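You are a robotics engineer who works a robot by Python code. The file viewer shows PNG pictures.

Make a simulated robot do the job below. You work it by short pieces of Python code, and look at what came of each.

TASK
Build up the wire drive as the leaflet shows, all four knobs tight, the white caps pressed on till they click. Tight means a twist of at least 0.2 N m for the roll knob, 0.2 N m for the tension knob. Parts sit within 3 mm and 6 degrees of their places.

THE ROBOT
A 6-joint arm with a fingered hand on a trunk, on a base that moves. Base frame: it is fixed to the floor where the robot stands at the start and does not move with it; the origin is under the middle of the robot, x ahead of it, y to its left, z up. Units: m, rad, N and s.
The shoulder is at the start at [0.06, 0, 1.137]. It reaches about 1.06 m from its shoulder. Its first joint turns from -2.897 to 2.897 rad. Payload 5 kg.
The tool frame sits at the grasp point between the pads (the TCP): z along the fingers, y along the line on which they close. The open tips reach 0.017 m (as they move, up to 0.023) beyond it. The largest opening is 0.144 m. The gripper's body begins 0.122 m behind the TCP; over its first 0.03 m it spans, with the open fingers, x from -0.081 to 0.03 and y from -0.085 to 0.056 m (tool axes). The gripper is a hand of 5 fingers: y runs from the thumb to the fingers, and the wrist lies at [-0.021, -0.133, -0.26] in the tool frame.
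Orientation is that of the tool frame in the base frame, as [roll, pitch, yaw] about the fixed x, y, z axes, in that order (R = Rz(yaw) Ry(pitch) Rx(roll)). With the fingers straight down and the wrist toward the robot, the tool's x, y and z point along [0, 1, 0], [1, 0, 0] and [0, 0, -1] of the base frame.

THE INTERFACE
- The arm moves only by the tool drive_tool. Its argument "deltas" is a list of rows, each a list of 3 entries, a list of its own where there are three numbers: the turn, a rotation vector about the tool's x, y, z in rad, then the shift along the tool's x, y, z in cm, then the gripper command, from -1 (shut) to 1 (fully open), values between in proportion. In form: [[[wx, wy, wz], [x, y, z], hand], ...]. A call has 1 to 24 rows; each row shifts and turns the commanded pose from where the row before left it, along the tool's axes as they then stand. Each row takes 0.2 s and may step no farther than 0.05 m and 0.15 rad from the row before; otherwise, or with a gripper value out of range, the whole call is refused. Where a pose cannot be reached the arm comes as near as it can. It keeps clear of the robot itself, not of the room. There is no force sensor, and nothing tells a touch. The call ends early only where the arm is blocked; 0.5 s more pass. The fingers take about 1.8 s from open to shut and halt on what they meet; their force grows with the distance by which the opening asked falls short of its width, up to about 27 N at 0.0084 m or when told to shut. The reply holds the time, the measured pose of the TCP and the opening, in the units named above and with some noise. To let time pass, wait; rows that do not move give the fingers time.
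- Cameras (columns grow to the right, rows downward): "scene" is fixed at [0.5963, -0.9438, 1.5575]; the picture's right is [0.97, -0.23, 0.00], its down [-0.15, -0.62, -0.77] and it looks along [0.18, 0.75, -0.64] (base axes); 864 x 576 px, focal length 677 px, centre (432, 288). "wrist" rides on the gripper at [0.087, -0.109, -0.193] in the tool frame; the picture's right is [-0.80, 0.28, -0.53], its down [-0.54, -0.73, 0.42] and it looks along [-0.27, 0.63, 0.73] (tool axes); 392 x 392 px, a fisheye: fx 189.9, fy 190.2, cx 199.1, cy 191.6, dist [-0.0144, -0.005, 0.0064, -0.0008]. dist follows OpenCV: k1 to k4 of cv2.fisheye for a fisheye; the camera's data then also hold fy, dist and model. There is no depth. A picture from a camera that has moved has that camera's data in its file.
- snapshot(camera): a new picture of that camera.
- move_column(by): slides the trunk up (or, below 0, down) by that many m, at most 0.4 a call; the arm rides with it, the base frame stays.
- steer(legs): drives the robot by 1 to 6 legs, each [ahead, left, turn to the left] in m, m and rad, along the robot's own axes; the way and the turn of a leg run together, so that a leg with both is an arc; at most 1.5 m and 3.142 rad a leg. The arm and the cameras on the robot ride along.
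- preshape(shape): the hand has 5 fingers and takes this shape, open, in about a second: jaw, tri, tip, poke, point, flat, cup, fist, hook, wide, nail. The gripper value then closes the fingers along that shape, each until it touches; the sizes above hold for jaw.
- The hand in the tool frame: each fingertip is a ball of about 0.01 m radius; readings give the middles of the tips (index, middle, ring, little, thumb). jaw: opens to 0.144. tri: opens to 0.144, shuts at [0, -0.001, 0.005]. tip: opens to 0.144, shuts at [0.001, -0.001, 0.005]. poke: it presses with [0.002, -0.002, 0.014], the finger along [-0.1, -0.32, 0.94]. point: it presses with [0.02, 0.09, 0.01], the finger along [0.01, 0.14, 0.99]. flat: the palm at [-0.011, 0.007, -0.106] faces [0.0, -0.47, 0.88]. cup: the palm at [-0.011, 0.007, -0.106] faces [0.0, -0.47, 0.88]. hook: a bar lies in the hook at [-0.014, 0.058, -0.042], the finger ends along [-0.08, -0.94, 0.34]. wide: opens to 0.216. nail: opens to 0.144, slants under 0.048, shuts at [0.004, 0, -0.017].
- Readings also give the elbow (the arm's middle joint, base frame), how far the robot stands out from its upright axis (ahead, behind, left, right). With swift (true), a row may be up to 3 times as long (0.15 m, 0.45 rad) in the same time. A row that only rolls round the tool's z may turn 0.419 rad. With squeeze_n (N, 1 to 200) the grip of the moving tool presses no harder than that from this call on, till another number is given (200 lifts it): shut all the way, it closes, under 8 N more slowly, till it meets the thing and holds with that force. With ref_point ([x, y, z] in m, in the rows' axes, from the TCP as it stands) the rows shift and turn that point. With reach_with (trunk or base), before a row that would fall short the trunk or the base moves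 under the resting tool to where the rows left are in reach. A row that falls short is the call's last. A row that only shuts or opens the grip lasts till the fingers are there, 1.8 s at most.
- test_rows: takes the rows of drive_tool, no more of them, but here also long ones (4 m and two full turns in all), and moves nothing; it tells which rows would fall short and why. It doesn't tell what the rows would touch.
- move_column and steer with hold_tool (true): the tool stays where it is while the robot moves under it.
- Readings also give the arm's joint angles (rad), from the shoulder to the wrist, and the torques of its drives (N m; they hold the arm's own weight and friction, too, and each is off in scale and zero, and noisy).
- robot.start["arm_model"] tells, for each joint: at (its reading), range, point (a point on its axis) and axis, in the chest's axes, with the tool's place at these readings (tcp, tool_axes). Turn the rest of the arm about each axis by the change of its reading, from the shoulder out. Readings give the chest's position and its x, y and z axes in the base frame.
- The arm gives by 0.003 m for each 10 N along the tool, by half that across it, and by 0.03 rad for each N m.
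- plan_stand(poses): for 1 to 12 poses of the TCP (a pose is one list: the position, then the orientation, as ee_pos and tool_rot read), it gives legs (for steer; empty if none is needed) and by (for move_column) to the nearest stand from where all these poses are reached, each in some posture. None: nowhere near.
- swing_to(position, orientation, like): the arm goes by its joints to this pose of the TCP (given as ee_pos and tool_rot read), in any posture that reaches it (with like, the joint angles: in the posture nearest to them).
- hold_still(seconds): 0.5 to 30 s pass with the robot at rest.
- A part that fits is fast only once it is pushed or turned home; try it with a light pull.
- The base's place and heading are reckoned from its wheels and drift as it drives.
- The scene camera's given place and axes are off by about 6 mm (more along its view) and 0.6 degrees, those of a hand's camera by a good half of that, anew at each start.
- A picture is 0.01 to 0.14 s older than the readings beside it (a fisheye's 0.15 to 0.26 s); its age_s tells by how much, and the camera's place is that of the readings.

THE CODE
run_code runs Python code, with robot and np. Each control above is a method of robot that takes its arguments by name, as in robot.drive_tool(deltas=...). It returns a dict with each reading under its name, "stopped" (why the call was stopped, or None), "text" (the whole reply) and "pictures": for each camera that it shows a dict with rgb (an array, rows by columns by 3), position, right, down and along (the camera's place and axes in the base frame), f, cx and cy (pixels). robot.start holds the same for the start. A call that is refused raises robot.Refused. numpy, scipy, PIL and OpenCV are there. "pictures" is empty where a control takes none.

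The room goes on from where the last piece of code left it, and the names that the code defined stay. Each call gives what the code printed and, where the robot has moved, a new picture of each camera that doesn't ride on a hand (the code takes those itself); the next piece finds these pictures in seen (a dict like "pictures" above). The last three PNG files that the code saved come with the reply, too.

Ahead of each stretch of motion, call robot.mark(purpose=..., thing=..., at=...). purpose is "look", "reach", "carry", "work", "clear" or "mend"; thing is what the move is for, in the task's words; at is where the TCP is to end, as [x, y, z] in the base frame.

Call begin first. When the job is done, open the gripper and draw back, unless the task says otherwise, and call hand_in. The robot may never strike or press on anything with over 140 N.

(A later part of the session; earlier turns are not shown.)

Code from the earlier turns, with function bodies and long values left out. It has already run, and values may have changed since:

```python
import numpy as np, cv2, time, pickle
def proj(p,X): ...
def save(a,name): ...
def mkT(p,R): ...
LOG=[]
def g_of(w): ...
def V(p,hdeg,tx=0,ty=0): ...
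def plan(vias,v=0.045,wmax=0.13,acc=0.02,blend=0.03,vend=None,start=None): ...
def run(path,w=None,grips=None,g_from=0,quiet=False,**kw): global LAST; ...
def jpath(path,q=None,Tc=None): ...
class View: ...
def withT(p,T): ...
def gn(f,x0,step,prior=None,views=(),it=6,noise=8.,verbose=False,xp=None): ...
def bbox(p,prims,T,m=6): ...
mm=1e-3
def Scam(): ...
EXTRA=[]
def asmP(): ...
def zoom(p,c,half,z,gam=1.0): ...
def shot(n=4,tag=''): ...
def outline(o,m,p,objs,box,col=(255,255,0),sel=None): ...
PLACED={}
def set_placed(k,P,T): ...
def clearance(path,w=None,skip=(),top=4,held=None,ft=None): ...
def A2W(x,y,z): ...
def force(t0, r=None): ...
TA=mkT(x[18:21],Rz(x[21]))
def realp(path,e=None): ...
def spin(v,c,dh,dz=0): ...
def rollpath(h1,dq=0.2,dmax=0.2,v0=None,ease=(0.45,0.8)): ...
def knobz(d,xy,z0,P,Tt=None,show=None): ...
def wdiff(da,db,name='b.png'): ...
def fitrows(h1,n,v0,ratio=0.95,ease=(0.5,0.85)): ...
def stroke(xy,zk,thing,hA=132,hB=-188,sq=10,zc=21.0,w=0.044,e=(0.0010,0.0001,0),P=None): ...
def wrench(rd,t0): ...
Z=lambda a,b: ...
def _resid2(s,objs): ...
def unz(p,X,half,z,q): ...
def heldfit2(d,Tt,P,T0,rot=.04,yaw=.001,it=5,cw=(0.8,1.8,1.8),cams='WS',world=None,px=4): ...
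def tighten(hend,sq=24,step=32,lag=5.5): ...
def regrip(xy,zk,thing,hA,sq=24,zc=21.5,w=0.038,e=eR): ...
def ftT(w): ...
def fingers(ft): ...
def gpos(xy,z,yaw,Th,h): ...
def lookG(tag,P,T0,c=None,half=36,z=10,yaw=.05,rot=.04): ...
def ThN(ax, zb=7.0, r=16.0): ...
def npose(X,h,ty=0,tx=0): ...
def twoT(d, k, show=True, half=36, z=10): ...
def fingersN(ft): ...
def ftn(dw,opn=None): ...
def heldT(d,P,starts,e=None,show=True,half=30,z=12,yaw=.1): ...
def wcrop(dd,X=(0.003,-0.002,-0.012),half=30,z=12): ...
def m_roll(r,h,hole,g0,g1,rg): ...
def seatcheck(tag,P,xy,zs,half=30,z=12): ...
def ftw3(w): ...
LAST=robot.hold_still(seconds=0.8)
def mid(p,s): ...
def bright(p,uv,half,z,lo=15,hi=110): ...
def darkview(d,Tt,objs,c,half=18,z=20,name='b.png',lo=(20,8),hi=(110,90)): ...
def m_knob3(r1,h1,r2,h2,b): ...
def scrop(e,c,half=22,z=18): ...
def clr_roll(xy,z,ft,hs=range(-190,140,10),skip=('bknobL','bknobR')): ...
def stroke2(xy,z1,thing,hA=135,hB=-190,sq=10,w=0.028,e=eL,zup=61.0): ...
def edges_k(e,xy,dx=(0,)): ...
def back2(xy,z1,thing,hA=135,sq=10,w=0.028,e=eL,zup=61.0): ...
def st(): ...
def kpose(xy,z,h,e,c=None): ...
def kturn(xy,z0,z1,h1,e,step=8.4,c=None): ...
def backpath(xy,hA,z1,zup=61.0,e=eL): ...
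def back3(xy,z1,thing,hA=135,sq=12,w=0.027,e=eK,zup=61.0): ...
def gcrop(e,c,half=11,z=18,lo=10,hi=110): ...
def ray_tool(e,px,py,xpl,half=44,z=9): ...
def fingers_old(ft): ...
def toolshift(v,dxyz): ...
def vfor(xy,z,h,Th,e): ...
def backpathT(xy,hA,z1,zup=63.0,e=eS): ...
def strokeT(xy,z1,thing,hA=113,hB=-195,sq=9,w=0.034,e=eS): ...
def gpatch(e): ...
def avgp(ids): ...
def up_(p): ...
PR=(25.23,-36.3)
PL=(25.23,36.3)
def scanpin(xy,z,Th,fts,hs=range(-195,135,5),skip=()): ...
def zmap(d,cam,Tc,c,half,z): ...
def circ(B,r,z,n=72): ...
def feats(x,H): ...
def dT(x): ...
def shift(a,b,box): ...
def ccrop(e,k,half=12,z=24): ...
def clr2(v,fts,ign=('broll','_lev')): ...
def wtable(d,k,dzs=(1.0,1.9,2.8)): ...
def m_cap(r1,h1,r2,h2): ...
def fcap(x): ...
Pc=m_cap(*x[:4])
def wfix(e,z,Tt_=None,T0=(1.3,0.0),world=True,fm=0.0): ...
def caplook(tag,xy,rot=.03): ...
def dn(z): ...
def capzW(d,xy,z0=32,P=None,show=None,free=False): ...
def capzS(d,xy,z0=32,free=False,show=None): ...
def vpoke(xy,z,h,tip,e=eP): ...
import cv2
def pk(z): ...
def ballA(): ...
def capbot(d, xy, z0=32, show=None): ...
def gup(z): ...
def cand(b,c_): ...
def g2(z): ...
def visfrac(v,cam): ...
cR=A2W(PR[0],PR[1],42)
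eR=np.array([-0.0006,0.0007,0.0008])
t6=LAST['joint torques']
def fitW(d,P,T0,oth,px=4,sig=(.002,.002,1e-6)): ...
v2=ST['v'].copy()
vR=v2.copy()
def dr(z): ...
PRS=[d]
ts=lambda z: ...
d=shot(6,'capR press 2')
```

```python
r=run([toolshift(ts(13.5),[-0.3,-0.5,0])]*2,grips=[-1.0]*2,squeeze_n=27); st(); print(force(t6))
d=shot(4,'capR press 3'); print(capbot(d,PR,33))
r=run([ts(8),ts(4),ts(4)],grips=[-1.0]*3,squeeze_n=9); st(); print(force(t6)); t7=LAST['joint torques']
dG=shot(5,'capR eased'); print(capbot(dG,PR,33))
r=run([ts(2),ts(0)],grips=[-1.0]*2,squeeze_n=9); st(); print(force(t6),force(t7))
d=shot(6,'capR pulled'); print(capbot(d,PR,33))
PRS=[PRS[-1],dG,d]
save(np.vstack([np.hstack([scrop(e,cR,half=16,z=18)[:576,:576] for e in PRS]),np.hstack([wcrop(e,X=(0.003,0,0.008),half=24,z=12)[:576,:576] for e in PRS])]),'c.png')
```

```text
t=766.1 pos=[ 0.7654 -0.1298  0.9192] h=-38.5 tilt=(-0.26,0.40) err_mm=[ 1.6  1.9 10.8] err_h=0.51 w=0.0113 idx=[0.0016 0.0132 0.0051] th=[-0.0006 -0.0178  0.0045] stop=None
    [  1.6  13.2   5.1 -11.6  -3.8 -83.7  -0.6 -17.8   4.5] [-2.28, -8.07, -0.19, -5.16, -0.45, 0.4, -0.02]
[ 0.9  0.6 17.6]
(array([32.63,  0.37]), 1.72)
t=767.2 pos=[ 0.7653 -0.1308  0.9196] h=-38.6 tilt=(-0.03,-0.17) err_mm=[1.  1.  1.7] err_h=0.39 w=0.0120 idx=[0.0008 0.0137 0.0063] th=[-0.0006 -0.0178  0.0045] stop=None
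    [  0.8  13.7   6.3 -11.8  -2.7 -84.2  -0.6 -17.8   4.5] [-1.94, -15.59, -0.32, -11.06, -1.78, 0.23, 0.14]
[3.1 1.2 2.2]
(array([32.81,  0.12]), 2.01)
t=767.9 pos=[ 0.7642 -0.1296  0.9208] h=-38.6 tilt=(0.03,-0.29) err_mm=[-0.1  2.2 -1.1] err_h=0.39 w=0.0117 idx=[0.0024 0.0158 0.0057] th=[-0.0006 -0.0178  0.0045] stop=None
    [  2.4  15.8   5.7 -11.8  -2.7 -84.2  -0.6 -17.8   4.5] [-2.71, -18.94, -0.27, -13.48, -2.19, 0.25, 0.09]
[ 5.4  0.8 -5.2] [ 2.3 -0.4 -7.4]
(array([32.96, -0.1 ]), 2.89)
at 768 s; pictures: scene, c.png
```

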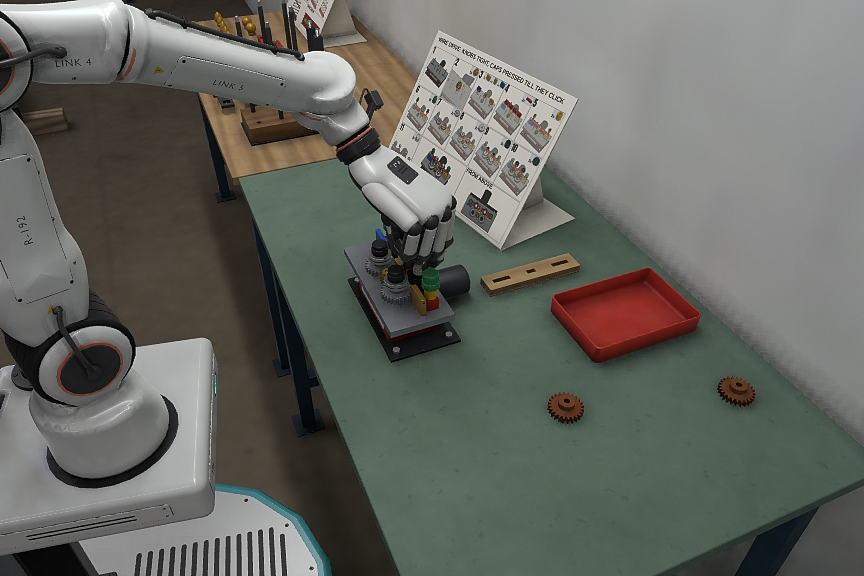

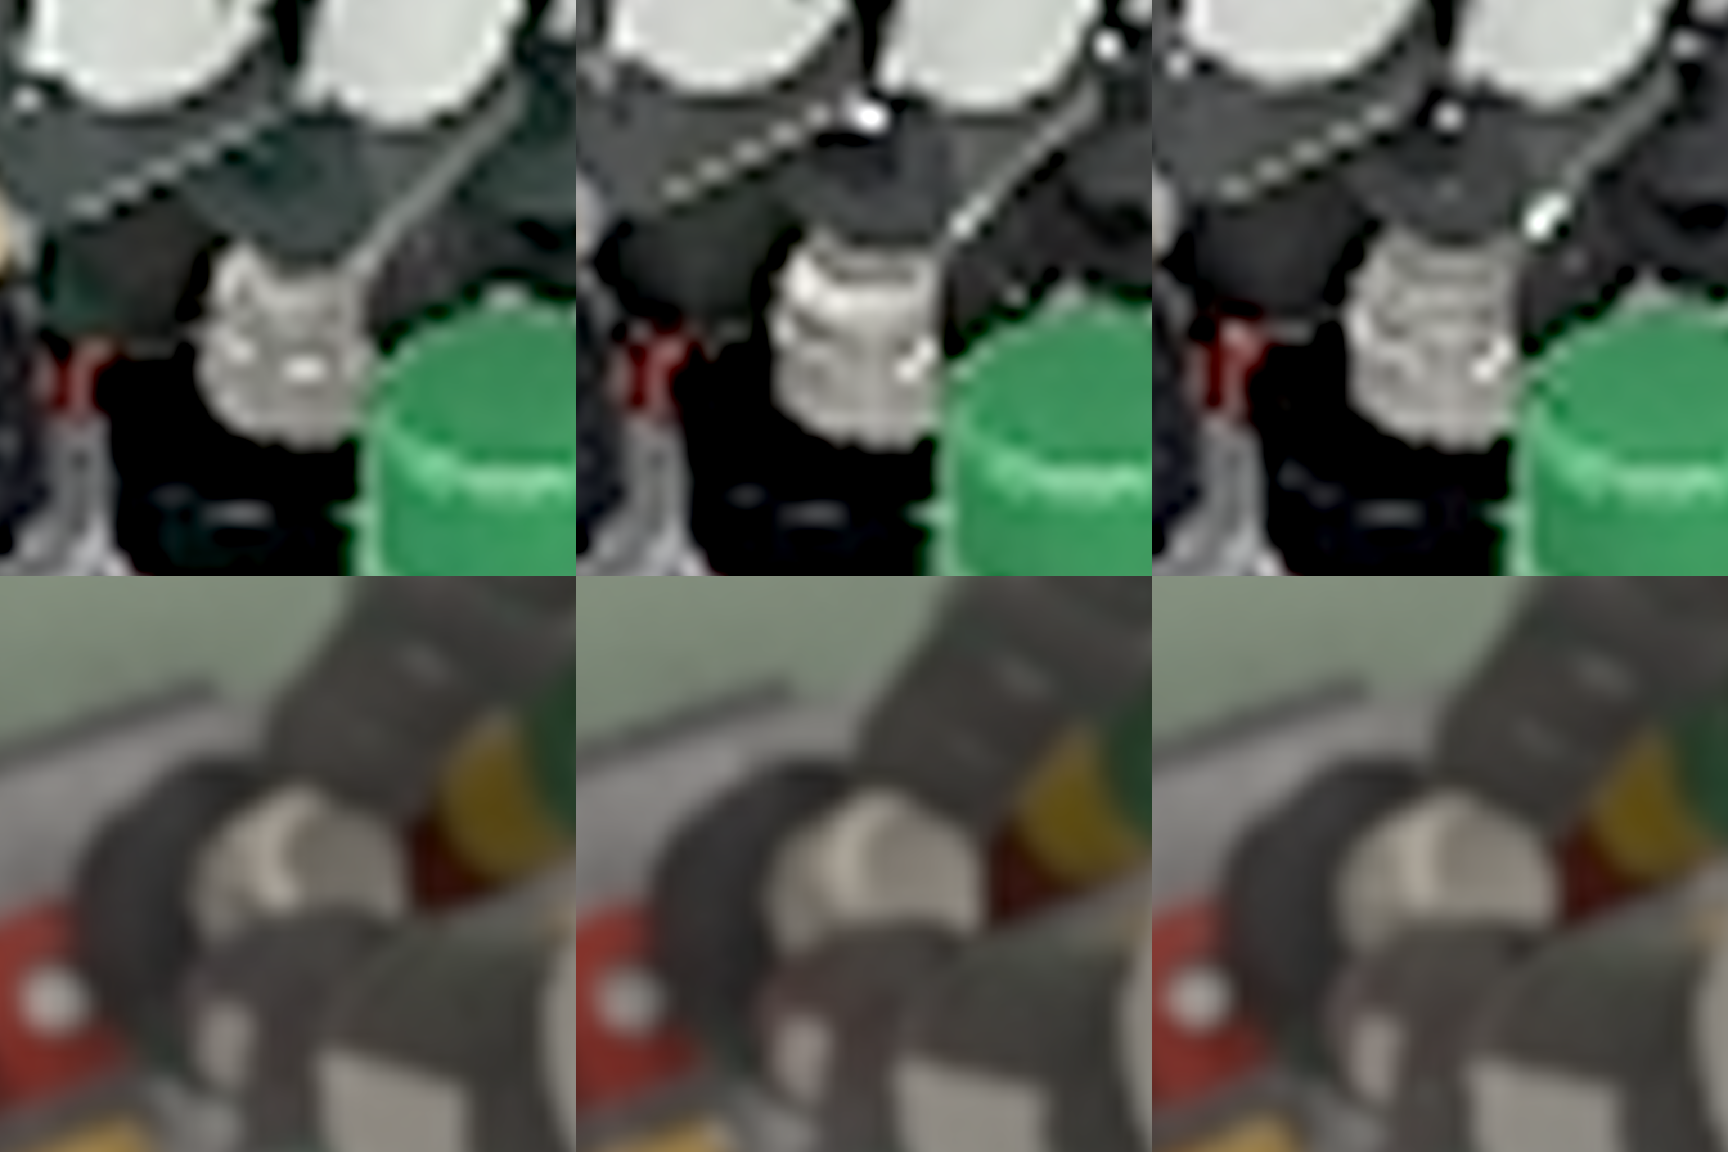

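```python
vv=ts(0); vv[0]+=0.0018; vv[1]+=0.0004
r=run([vv,vv],grips=[-1.0]*2,squeeze_n=9); st(); print(force(t6))
d=shot(6,'capR pulled 2'); print(capbot(d,PR,33))
PRS=[dG,LOG[-2],d]
save(np.vstack([np.hstack([scrop(e,cR,half=16,z=18)[:576,:576] for e in PRS]),np.hstack([wcrop(e,X=(0.003,0,0.008),half=24,z=12)[:576,:576] for e in PRS])]),'c.png')
```

```text
t=768.4 pos=[ 0.7656 -0.131   0.9211] h=-38.7 tilt=(0.15,-0.34) err_mm=[-0.5  0.4 -0.8] err_h=0.34 w=0.0117 idx=[0.0023 0.0146 0.0066] th=[-0.0013 -0.0191  0.0037] stop=None
    [  2.3  14.6   6.6 -11.8  -2.7 -84.2  -1.3 -19.1   3.7] [-1.39, -19.57, -0.27, -15.07, -2.96, -0.51, 0.29]
[ 0.6  1.4 -5.4]
(array([32.87,  0.01]), 2.77)
at 768 s; pictures: scene, c.png
```

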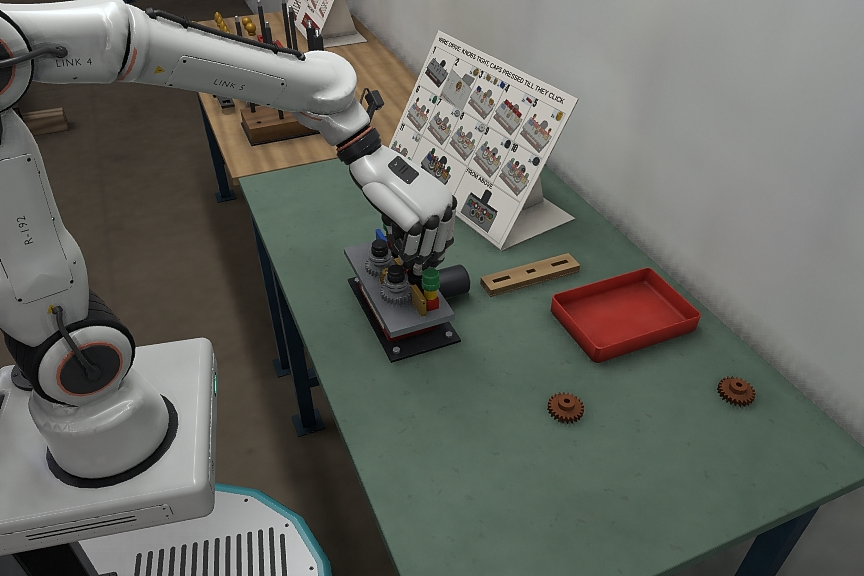

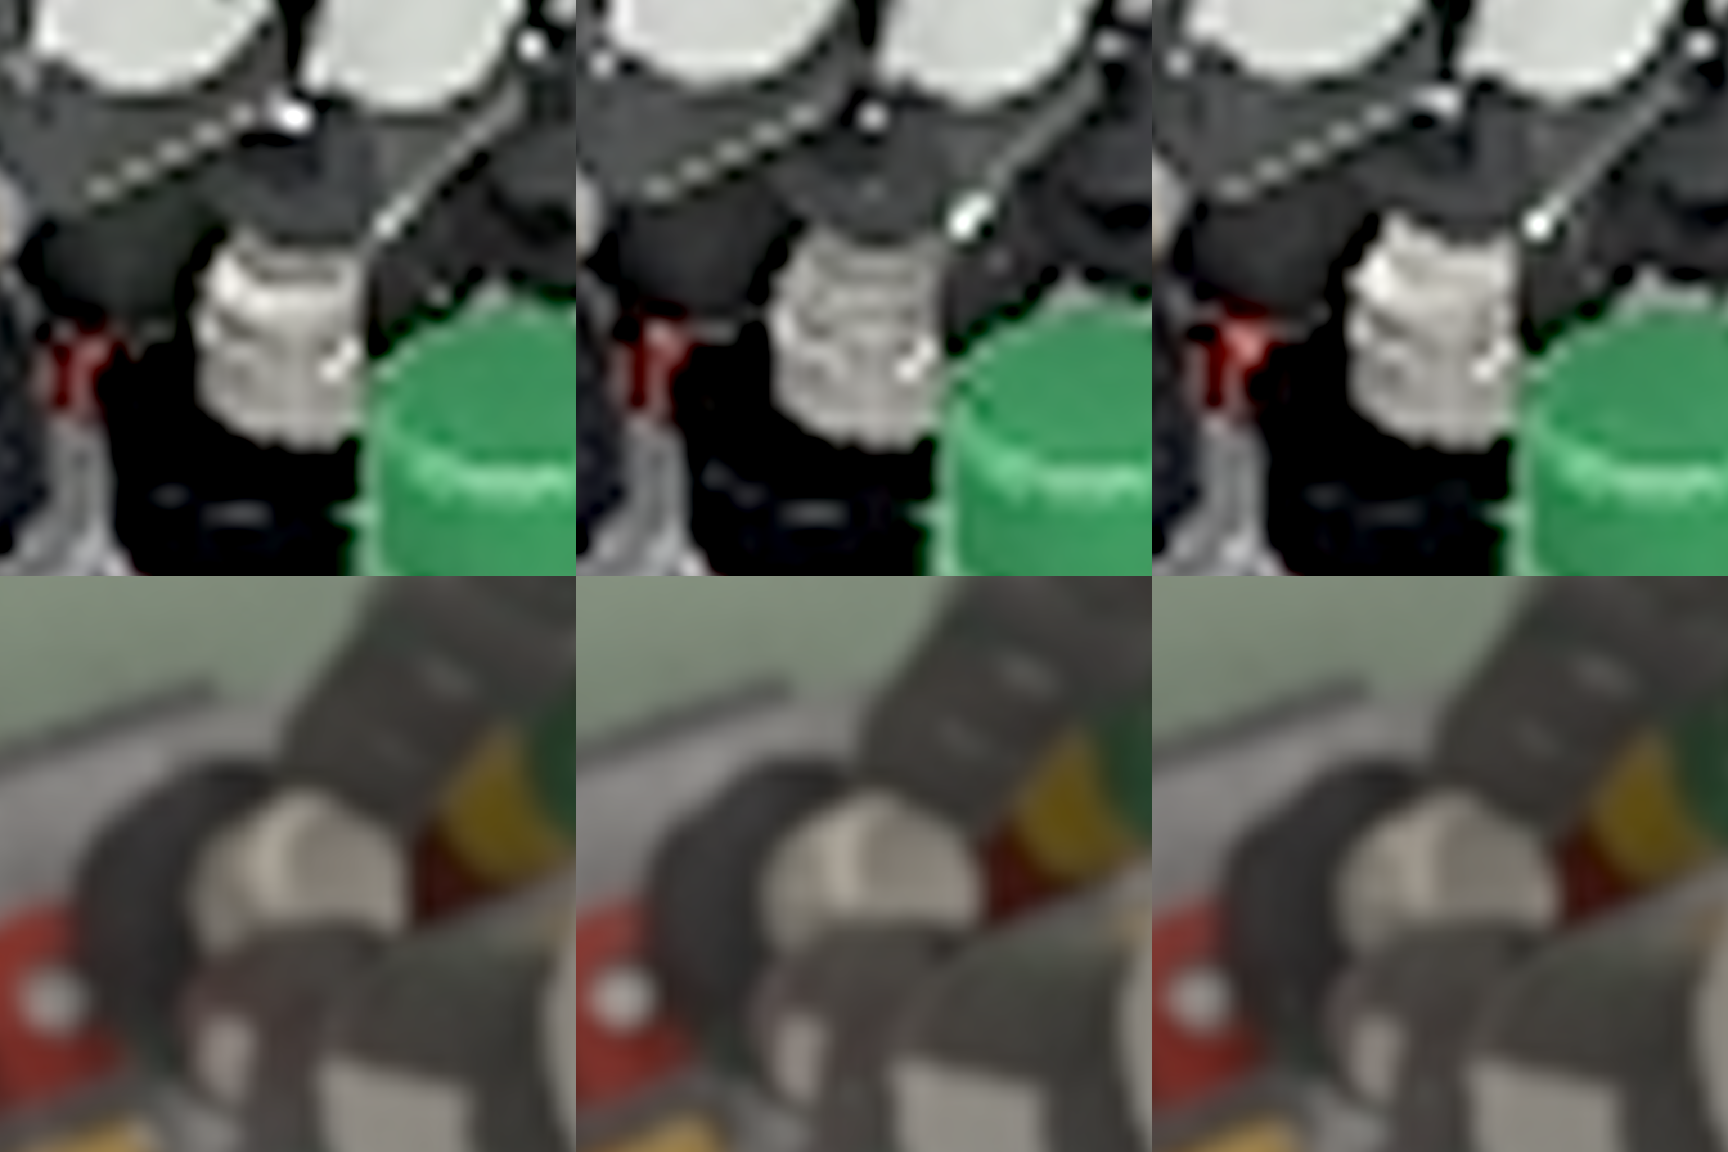

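```python
set_placed('capR',Pc,mkT([PR[0]*mm,PR[1]*mm,0.0329],np.eye(3)))
v0=vv.copy(); v0[2]-=0.002
a=v0.copy(); a[2]+=0.06
vE=V([0.665,-0.045,1.045],-25)
pth=plan([a,vE],start=v0,v=0.035,acc=0.012); J=jpath(pth); print(len(pth),J[:,7].min(),np.abs(np.diff(J[:,:7],axis=0)).max(0))
ws=[0.026 if p[2]<0.975 else None for p in pth]; n0=sum(w is not None for w in ws); n1=len(pth)-n0
ws=[0.026]*n0+list(np.linspace(0.026,0.144,n1+1)[1:])
for p,w in zip(realp(pth,eR),ws): print(np.round(p[:4],3),round(w,3),clearance([p],ft=ftT(w),top=2))
print(clearance(realp([v0],eR),ft=ftT(0.026),top=4))
```

```text
9 1.0 [0.0664 0.0472 0.     0.0387 0.0109 0.068  0.0747]
[ 0.766 -0.131  0.929 -0.681] 0.026 [('capRk3', 2.6, 'F_t0', 0), ('capRk2', 2.7, 'F_t0', 0)]
[ 0.766 -0.131  0.948 -0.681] 0.026 [('gknobRk2', 13.9, 'F_i0', 0), ('gknobRk3', 14.2, 'F_i0', 0)]
[ 0.761 -0.126  0.976 -0.669] 0.043 [('gknobRk3', 32.6, 'F_i0', 0), ('gknobRk2', 33.1, 'F_i0', 0)]
[ 0.742 -0.111  0.996 -0.625] 0.06 [('gknobRk3', 53.7, 'F_in', 0), ('gknobRk2', 54.2, 'F_in', 0)]
[ 0.721 -0.093  1.009 -0.573] 0.077 [('gknobRk3', 74.0, 'F_in', 0), ('gknobRk2', 74.4, 'F_in', 0)]
[ 0.7   -0.074  1.023 -0.521] 0.093 [('bknobRk3', 91.9, 'F_in', 0), ('bknobRk2', 92.7, 'F_in', 0)]
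[ 0.681 -0.058  1.035 -0.475] 0.11 [('bknobLk3', 101.8, 'F_i0', 0), ('bknobLk2', 102.6, 'F_i0', 0)]
[ 0.669 -0.048  1.043 -0.447] 0.127 [('gknobLk3', 107.9, 'F_i0', 0), ('bknobLk3', 108.1, 'F_i0', 0)]
[ 0.664 -0.044  1.046 -0.436] 0.144 [('gknobLk3', 109.8, 'F_i0', 0), ('gknobLk2', 110.4, 'F_i0', 0)]
[('capRk2', -0.1, 'F_t0', 0), ('capRk3', 0.4, 'F_t0', 0), ('capRk1', 0.5, 'F_t0', 0), ('capRk4', 0.5, 'F_t0', 0)]
at 768 s; pictures: none, as the robot has not moved
```

```python
robot.mark(purpose='clear',thing='right white cap',at=[float(x) for x in vE[:3]])
r=run([v0,v0,v0],w=0.027); st()
r=run(pth,grips=[g_of(max(w,0.027)) if w<0.143 else 1.0 for w in ws]); st()
dF=shot(10,'final')
print('capL',capzS(dF,PL,33,True),'capR',capzS(dF,PR,33,True))
cA=A2W(5,0,25)
im=bright(dF['S'],proj(withT(dF['S'],Scam()),cA),70,8,8,190)[0]
save(im,'a.png')
save(zoom(dF['W'],np.array([196,196]),196,3,0.8)[0],'b.png')
```

```text
t=769.5 pos=[ 0.7666 -0.1308  0.9209] h=-38.7 tilt=(-0.02,-0.11) err_mm=[0.5 0.6 1. ] err_h=0.34 w=0.0247 idx=[0.0013 0.0231 0.0064] th=[ 0.0001 -0.0264  0.0034] stop=None
    [  1.3  23.1   6.4 -12.1  -4.3 -77.8   0.1 -26.4   3.4] [-2.18, -16.55, -0.28, -12.82, -2.17, -0.51, 0.27]
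t=772.4 pos=[ 0.6658 -0.0425  1.0474] h=-25.0 tilt=(-0.15,-0.06) err_mm=[0.8 2.5 2.4] err_h=0.03 w=0.1352 idx=[0.0001 0.0787 0.0036] th=[ 0.0002 -0.0822  0.0044] stop=None
    [  0.1  78.7   3.6 -12.2  -5.1 -66.8   0.2 -82.2   4.4] [-1.83, -11.7, -0.34, -13.88, -2.42, -0.98, 0.24]
capL (array([33.58,  0.37]), 4.03) capR (array([33.55,  0.03]), 4.34)
at 781 s; pictures: scene, a.png, b.png
```

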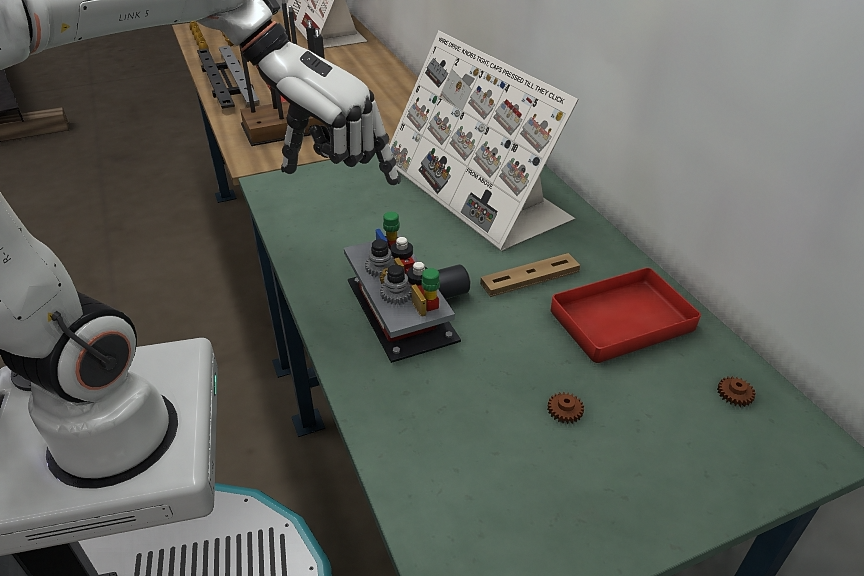

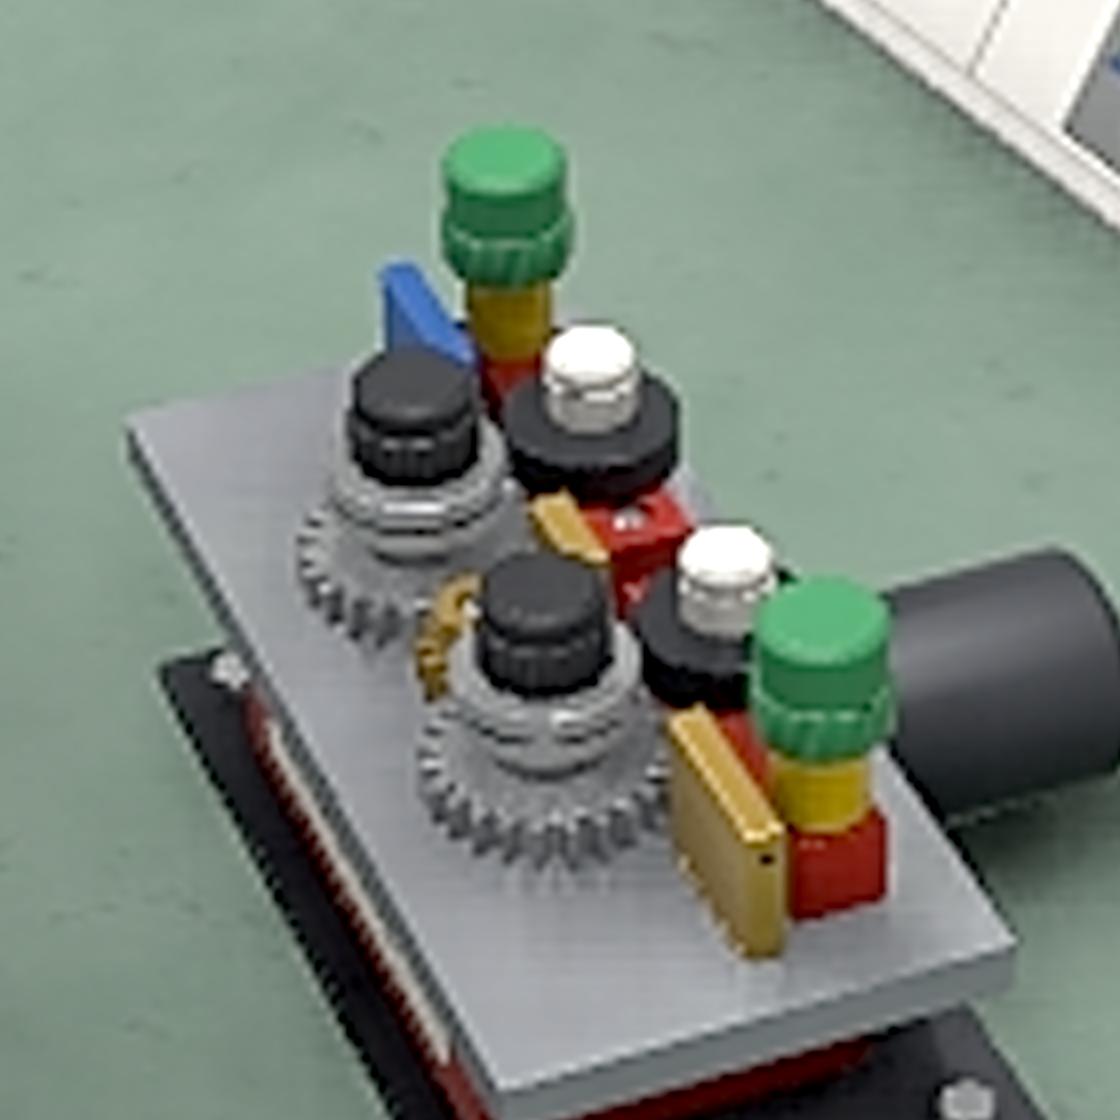

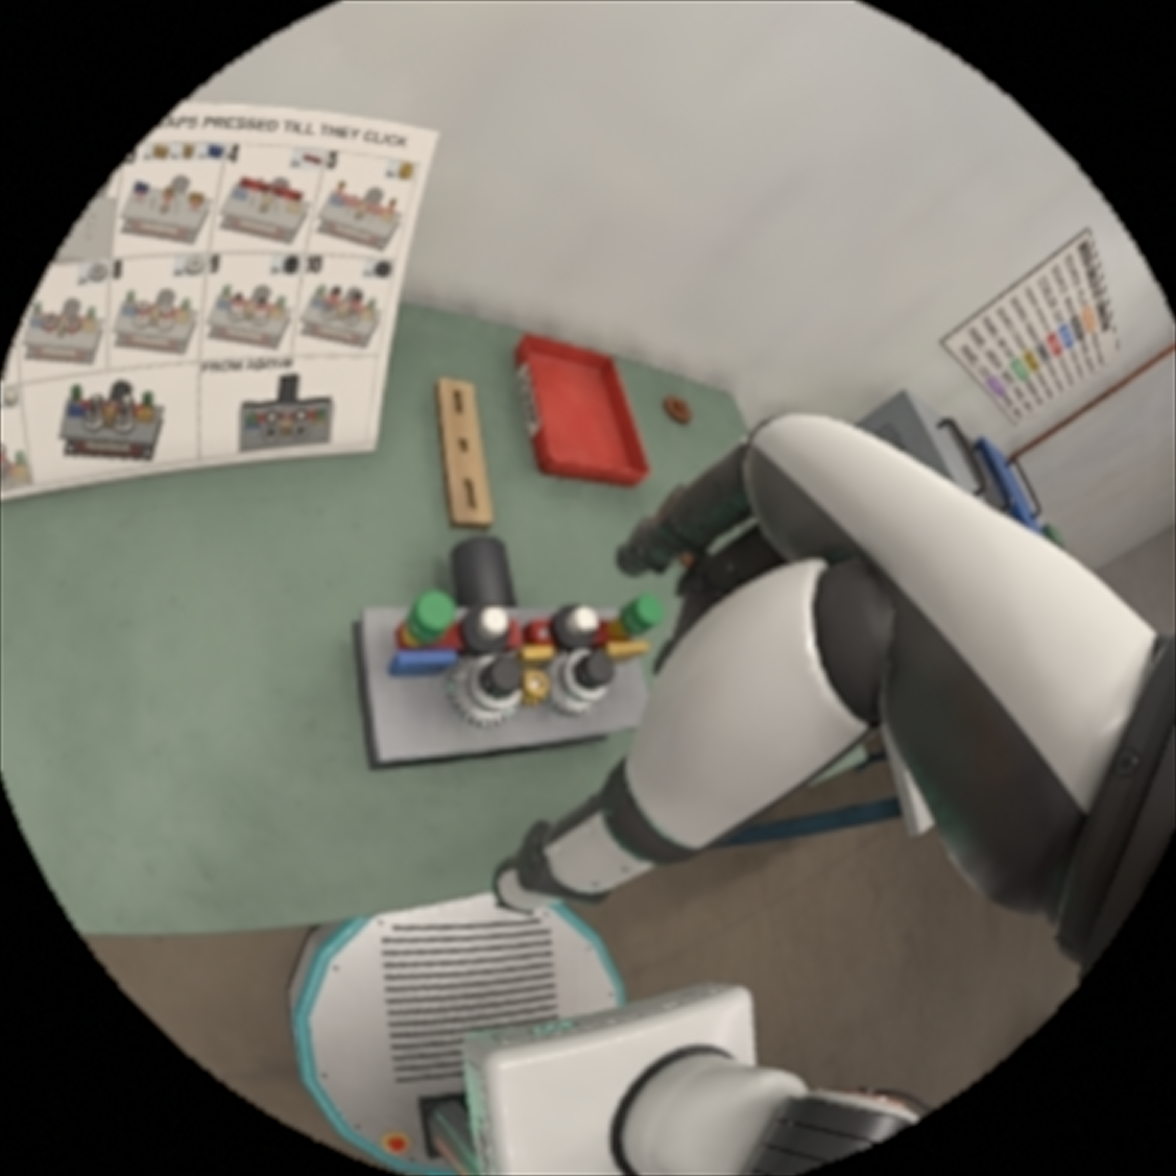

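```python
uv=proj(withT(dF['S'],Scam()),cA)
im,m=bright(dF['S'],uv,66,9,8,190); C=np.linalg.inv(Scam()); outline(im,m,dF['S'],[(asmP(),C@TA)],(*(uv-67),*(uv+67))); save(im,'a.png')
s0=robot.start['pictures']['scene']['rgb'].astype(float); s1=dF['S']['rgb']
save(np.vstack([np.hstack([s0,s1]),np.hstack([(s0+s1)/2,np.clip(np.abs(s0-s1)*3,0,255)])]).astype(np.uint8),'b.png')
lf=cv2.resize(np.clip(dF['S']['rgb'][140:240,405:515],0,255).astype(np.uint8),None,fx=9,fy=9,interpolation=cv2.INTER_CUBIC); save(lf,'c.png')
for k in ('gknobL','gknobR','bknobL','bknobR','brollL','brollR','rollL','rollR'):
    P,T=PLACED[k]; print(k,np.round(T[:3,3]*1000,2),end=' ')
    A0=list(EXTRA); EXTRA[:]=[q for q in A0 if not q[1].startswith(k)]
    try:
        Tz=lambda z:TA@mkT([0,0,z],np.eye(3))@T; oth=[(asmP(),C@TA)]
        v=View(dF['S'],bbox(withT(dF['S'],Scam()),P,Tz(0),8),ss=6); v.near([(P,C@Tz(0))],3)
        x,Cv,e=gn(lambda x:v.resid([(P,C@Tz(x[0]))]+oth),[0.0],[4e-4],[.004],[v],it=6); print('dz',np.round(x*1000,2))
    finally: EXTRA[:]=A0
```

```text
gknobL [25.23 83.43 41.3 ] dz [-0.4]
gknobR [ 25.23 -83.43  41.2 ] dz [0.35]
bknobL [-12.63  36.31  32.  ] dz [-0.01]
bknobR [-12.63 -36.31  31.7 ] dz [0.17]
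brollL [25.23 36.3  20.6 ] dz [-0.27]
brollR [ 25.23 -36.3   20.7 ] dz [-0.05]
rollL [-12.63  36.31  19.6 ] dz [0.13]
rollR [-12.63 -36.31  19.6 ] dz [0.24]
at 781 s; pictures: a.png, b.png, c.png
```

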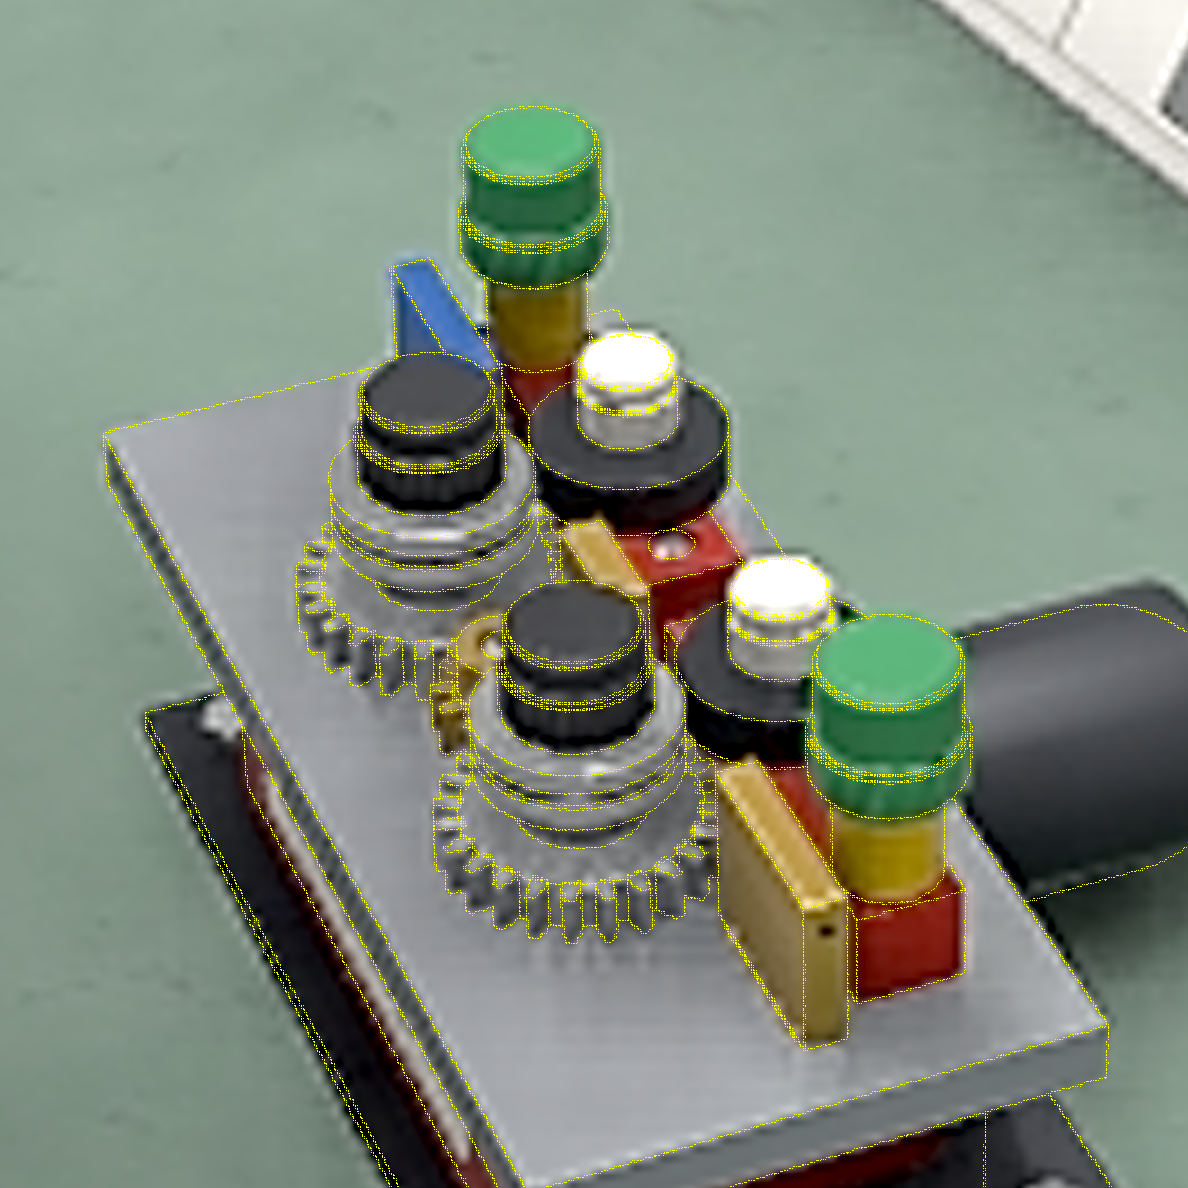

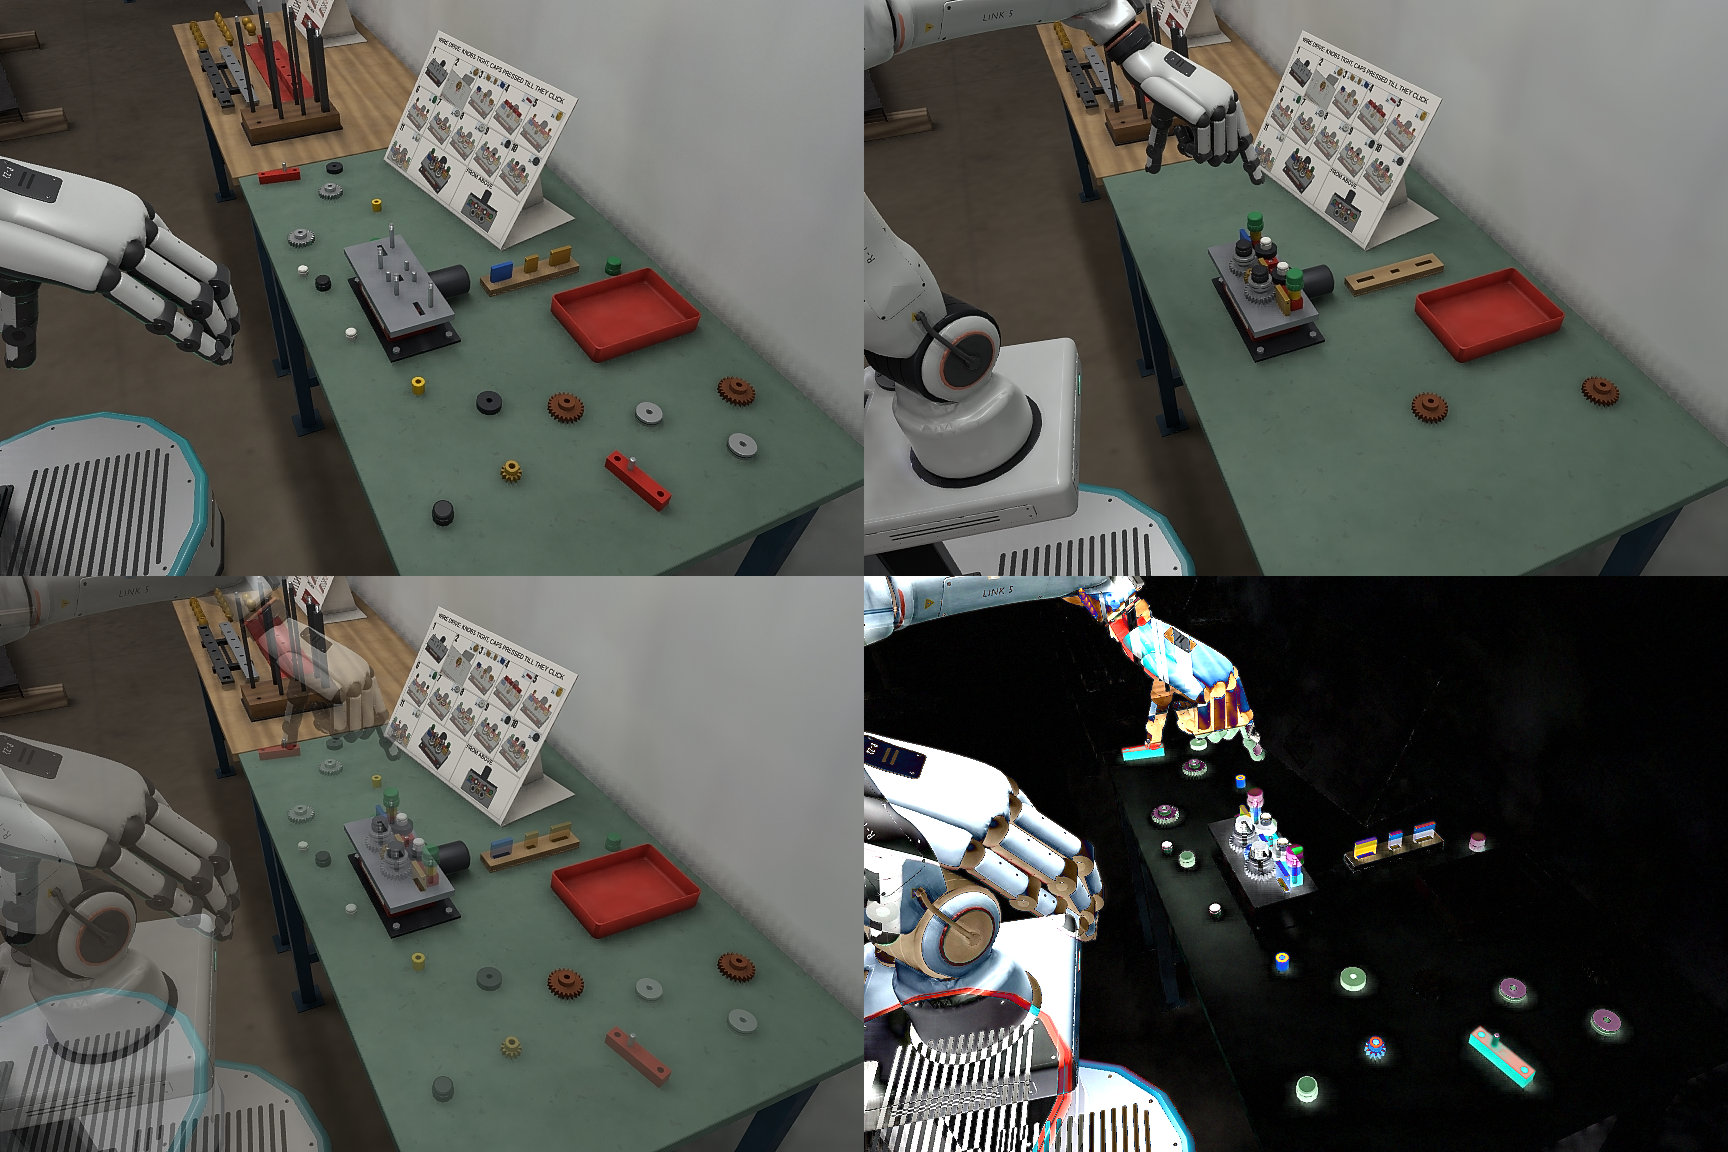

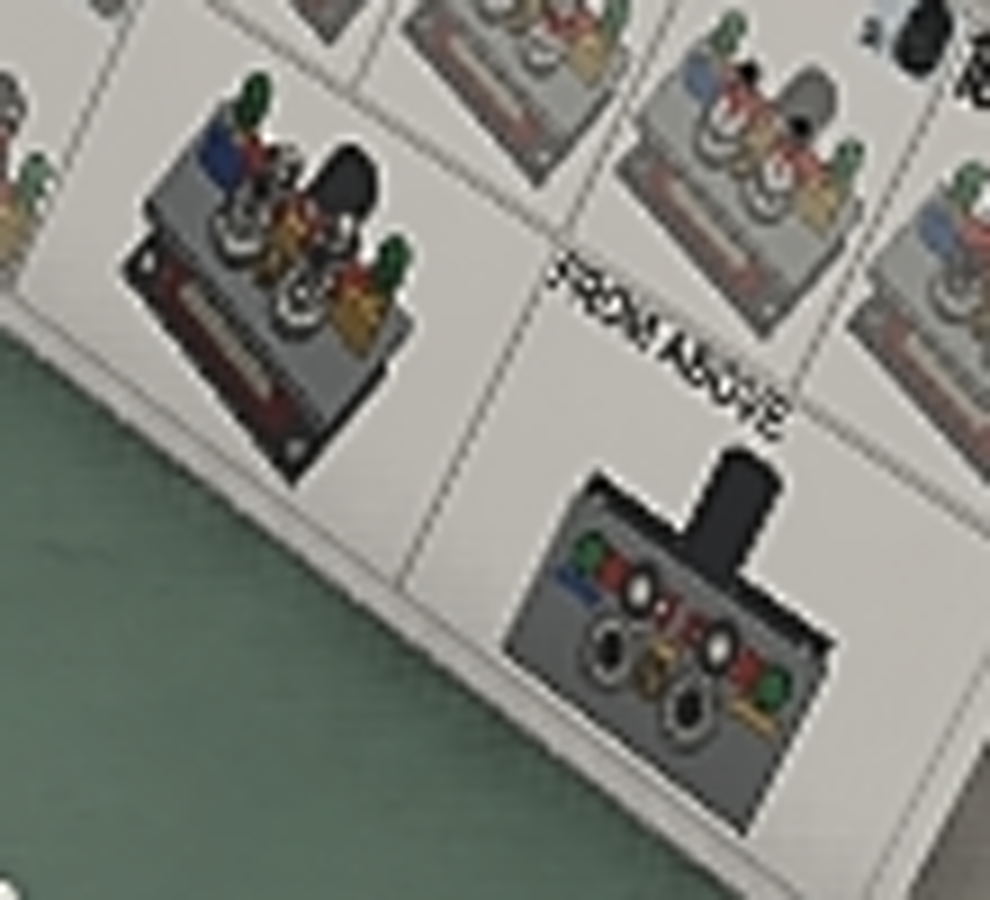

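```python
print([(i,e['tag']) for i,e in enumerate(LOG) if 'gknob' in e['tag'] or 'gear' in e['tag'].lower()][:90])
def kz(e,k):
    P,T=PLACED[k]; A0=list(EXTRA); EXTRA[:]=[q for q in A0 if not q[1].startswith(k)]
    try:
        Tz=lambda z:TA@mkT([0,0,z],np.eye(3))@T; oth=[(asmP(),C@TA)]
        v=View(e['S'],bbox(withT(e['S'],Scam()),P,Tz(0),8),ss=6); v.near([(P,C@Tz(0))],3)
        return round(float(gn(lambda x:v.resid([(P,C@Tz(x[0]))]+oth),[0.0],[4e-4],[.004],[v],it=6)[0][0])*1000,2)
    finally: EXTRA[:]=A0
ig=[i for i,e in enumerate(LOG) if e['tag'].startswith('over gear')][0]
ids=[ig,209,218,len(LOG)-1]
for i in ids: print(i,LOG[i]['tag'],[kz(LOG[i],k) for k in ('gknobL','gknobR','bknobL','bknobR')])
rows=[]
for xy,z in (((25.23,83.43),50),((25.23,-83.43),50),((-12.63,36.31),40),((-12.63,-36.31),40)):
    rows.append(np.hstack([bright(LOG[i]['S'],proj(withT(LOG[i]['S'],Scam()),A2W(*xy,z)),14,12,8,110)[0][:336,:336] for i in ids]))
save(np.vstack(rows),'c.png')
```

```text
[(77, 'over gknobL'), (78, 'around gknobL'), (79, 'gknobL gripped'), (80, 'gknobL over stud'), (81, 'gknobL on stud'), (82, 'gknobL on stud 2'), (83, 'gknobL turned 100'), (84, 'gknobL turned 220'), (85, 'gknobL pulled'), (86, 'gknobL regrip open'), (87, 'gknobL regripped'), (88, 'gknobL turned 323'), (89, 'gknobL turned 428'), (90, 'gknobL turned 533'), (91, 'gknobL turned 853'), (92, 'gknobL turned 1173'), (93, 'gknobL turned 1493'), (94, 'gknobL turned 1813'), (95, 'gknobL tighten 1'), (96, 'gknobL let go'), (97, 'over gknobR'), (98, 'around gknobR'), (99, 'gknobR gripped'), (100, 'gknobR over stud'), (101, 'gknobR on stud'), (102, 'gknobR turned 223'), (103, 'gknobR turned 548'), (104, 'gknobR turned 873'), (105, 'gknobR turned 1198'), (106, 'gknobR tighten'), (107, 'gknobR tighten 2'),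 (108, 'gknobR tighten 3'), (109, 'gknobR released'), (110, 'over gearA'), (111, 'gearA gripped'), (112, 'gearA gripped 2'), (113, 'gearA over shaft'), (114, 'over gearA nail'), (115, 'around gearA nail'), (116, 'nails on gearA'), (117, 'gearA nail gripped'), (118, 'gearA nail lifted'), (119, 'gearA nail gripped 2'), (120, 'gearA nail lifted 2'), (121, 'gearA nail held'), (122, 'gearA over shaft 2'), (123, 'gearA over shaft 2b'), (124, 'gearA at shaft'), (125, 'gearA on thread'), (126, 'gearA past shoulder'), (127, 'gearA over pinion'), (128, 'gearA meshed'), (129, 'gearA released'), (130, 'over gearB'), (131, 'around gearB'), (132, 'gearB gripped'), (133, 'gearB lifted'), (134, 'gearB over shaft'), (135, 'over gearB 2'), (136, 'around gearB 2'), (137, 'gearB gripped 2'), (138, 'gearB lifted 2'), (139, 'gearB lifted 3'), (140, 'gearB held'), (141, 'gearB over shaft 2'), (142, 'gearB at shaft'), (143, 'gearB on thread'), (144, 'gearB past shoulder'), (145, 'gearB released')]
110 over gearA [-0.56, -0.51, -2.23, -2.53]
209 over brollR [-0.47, -0.97, -0.01, 0.08]
218 over brollL [-0.56, -0.11, -0.03, 0.16]
265 final [-0.4, 0.35, -0.01, 0.17]
at 781 s; pictures: c.png
```

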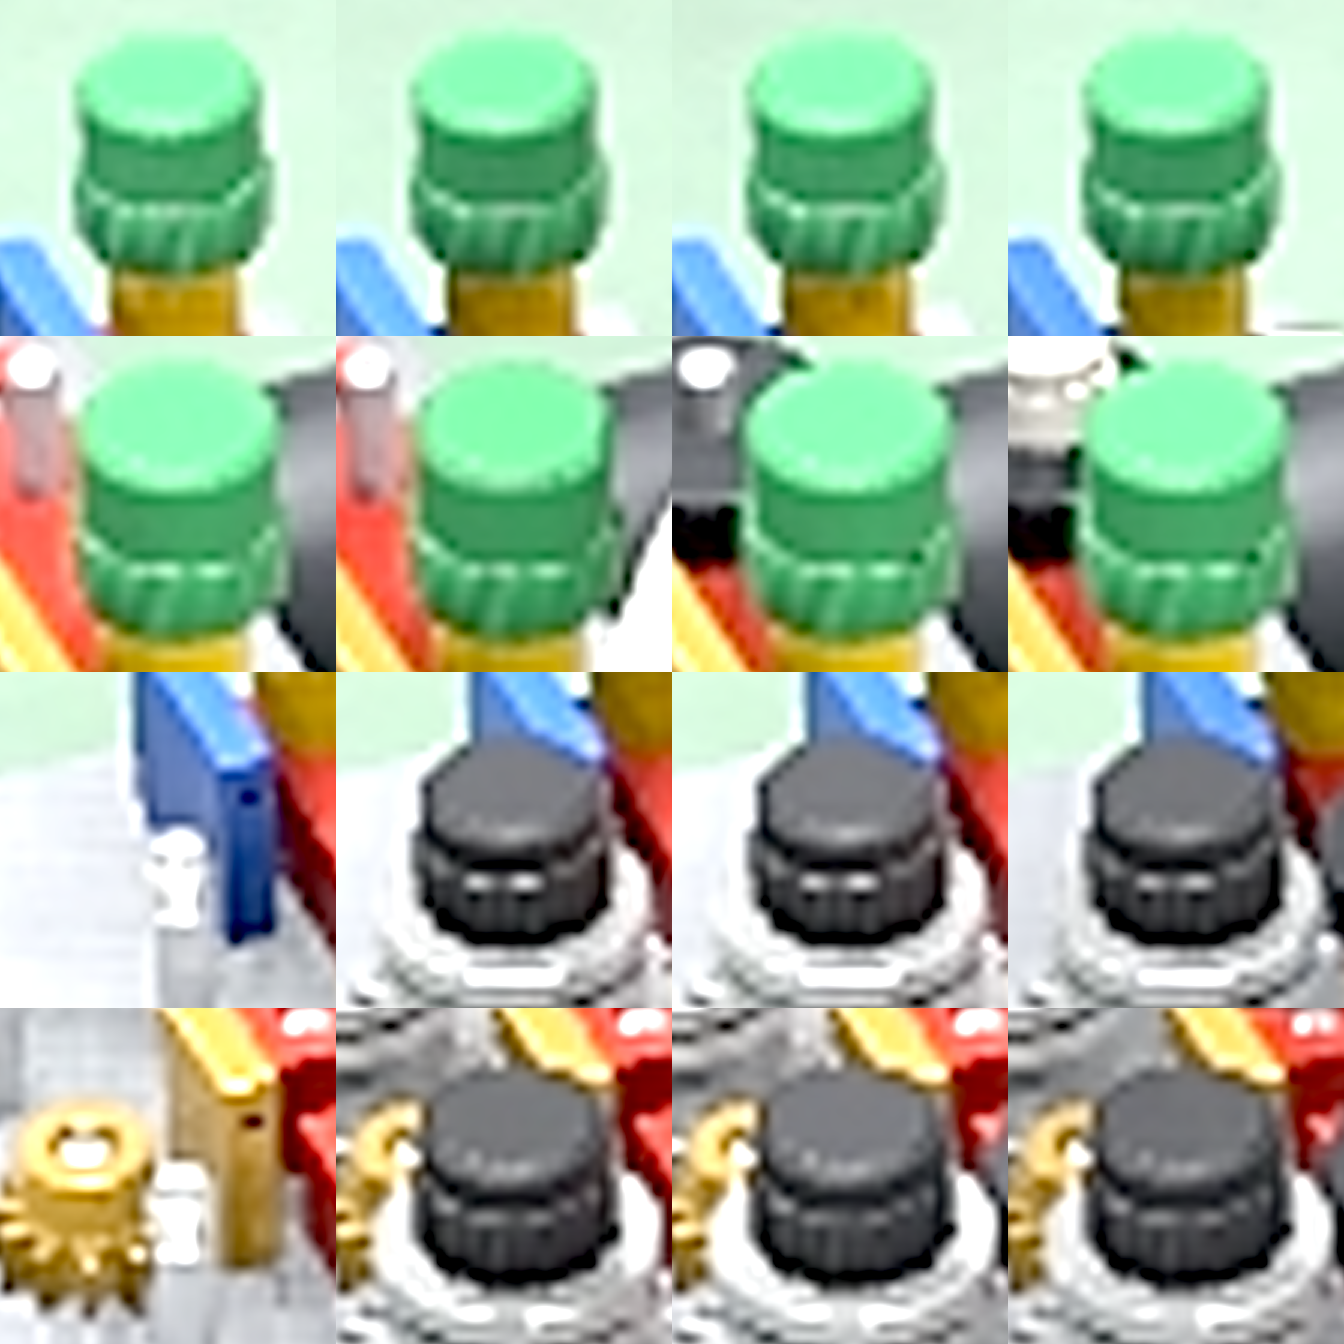

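Request:
hand_in()

```text
Handed in.
```

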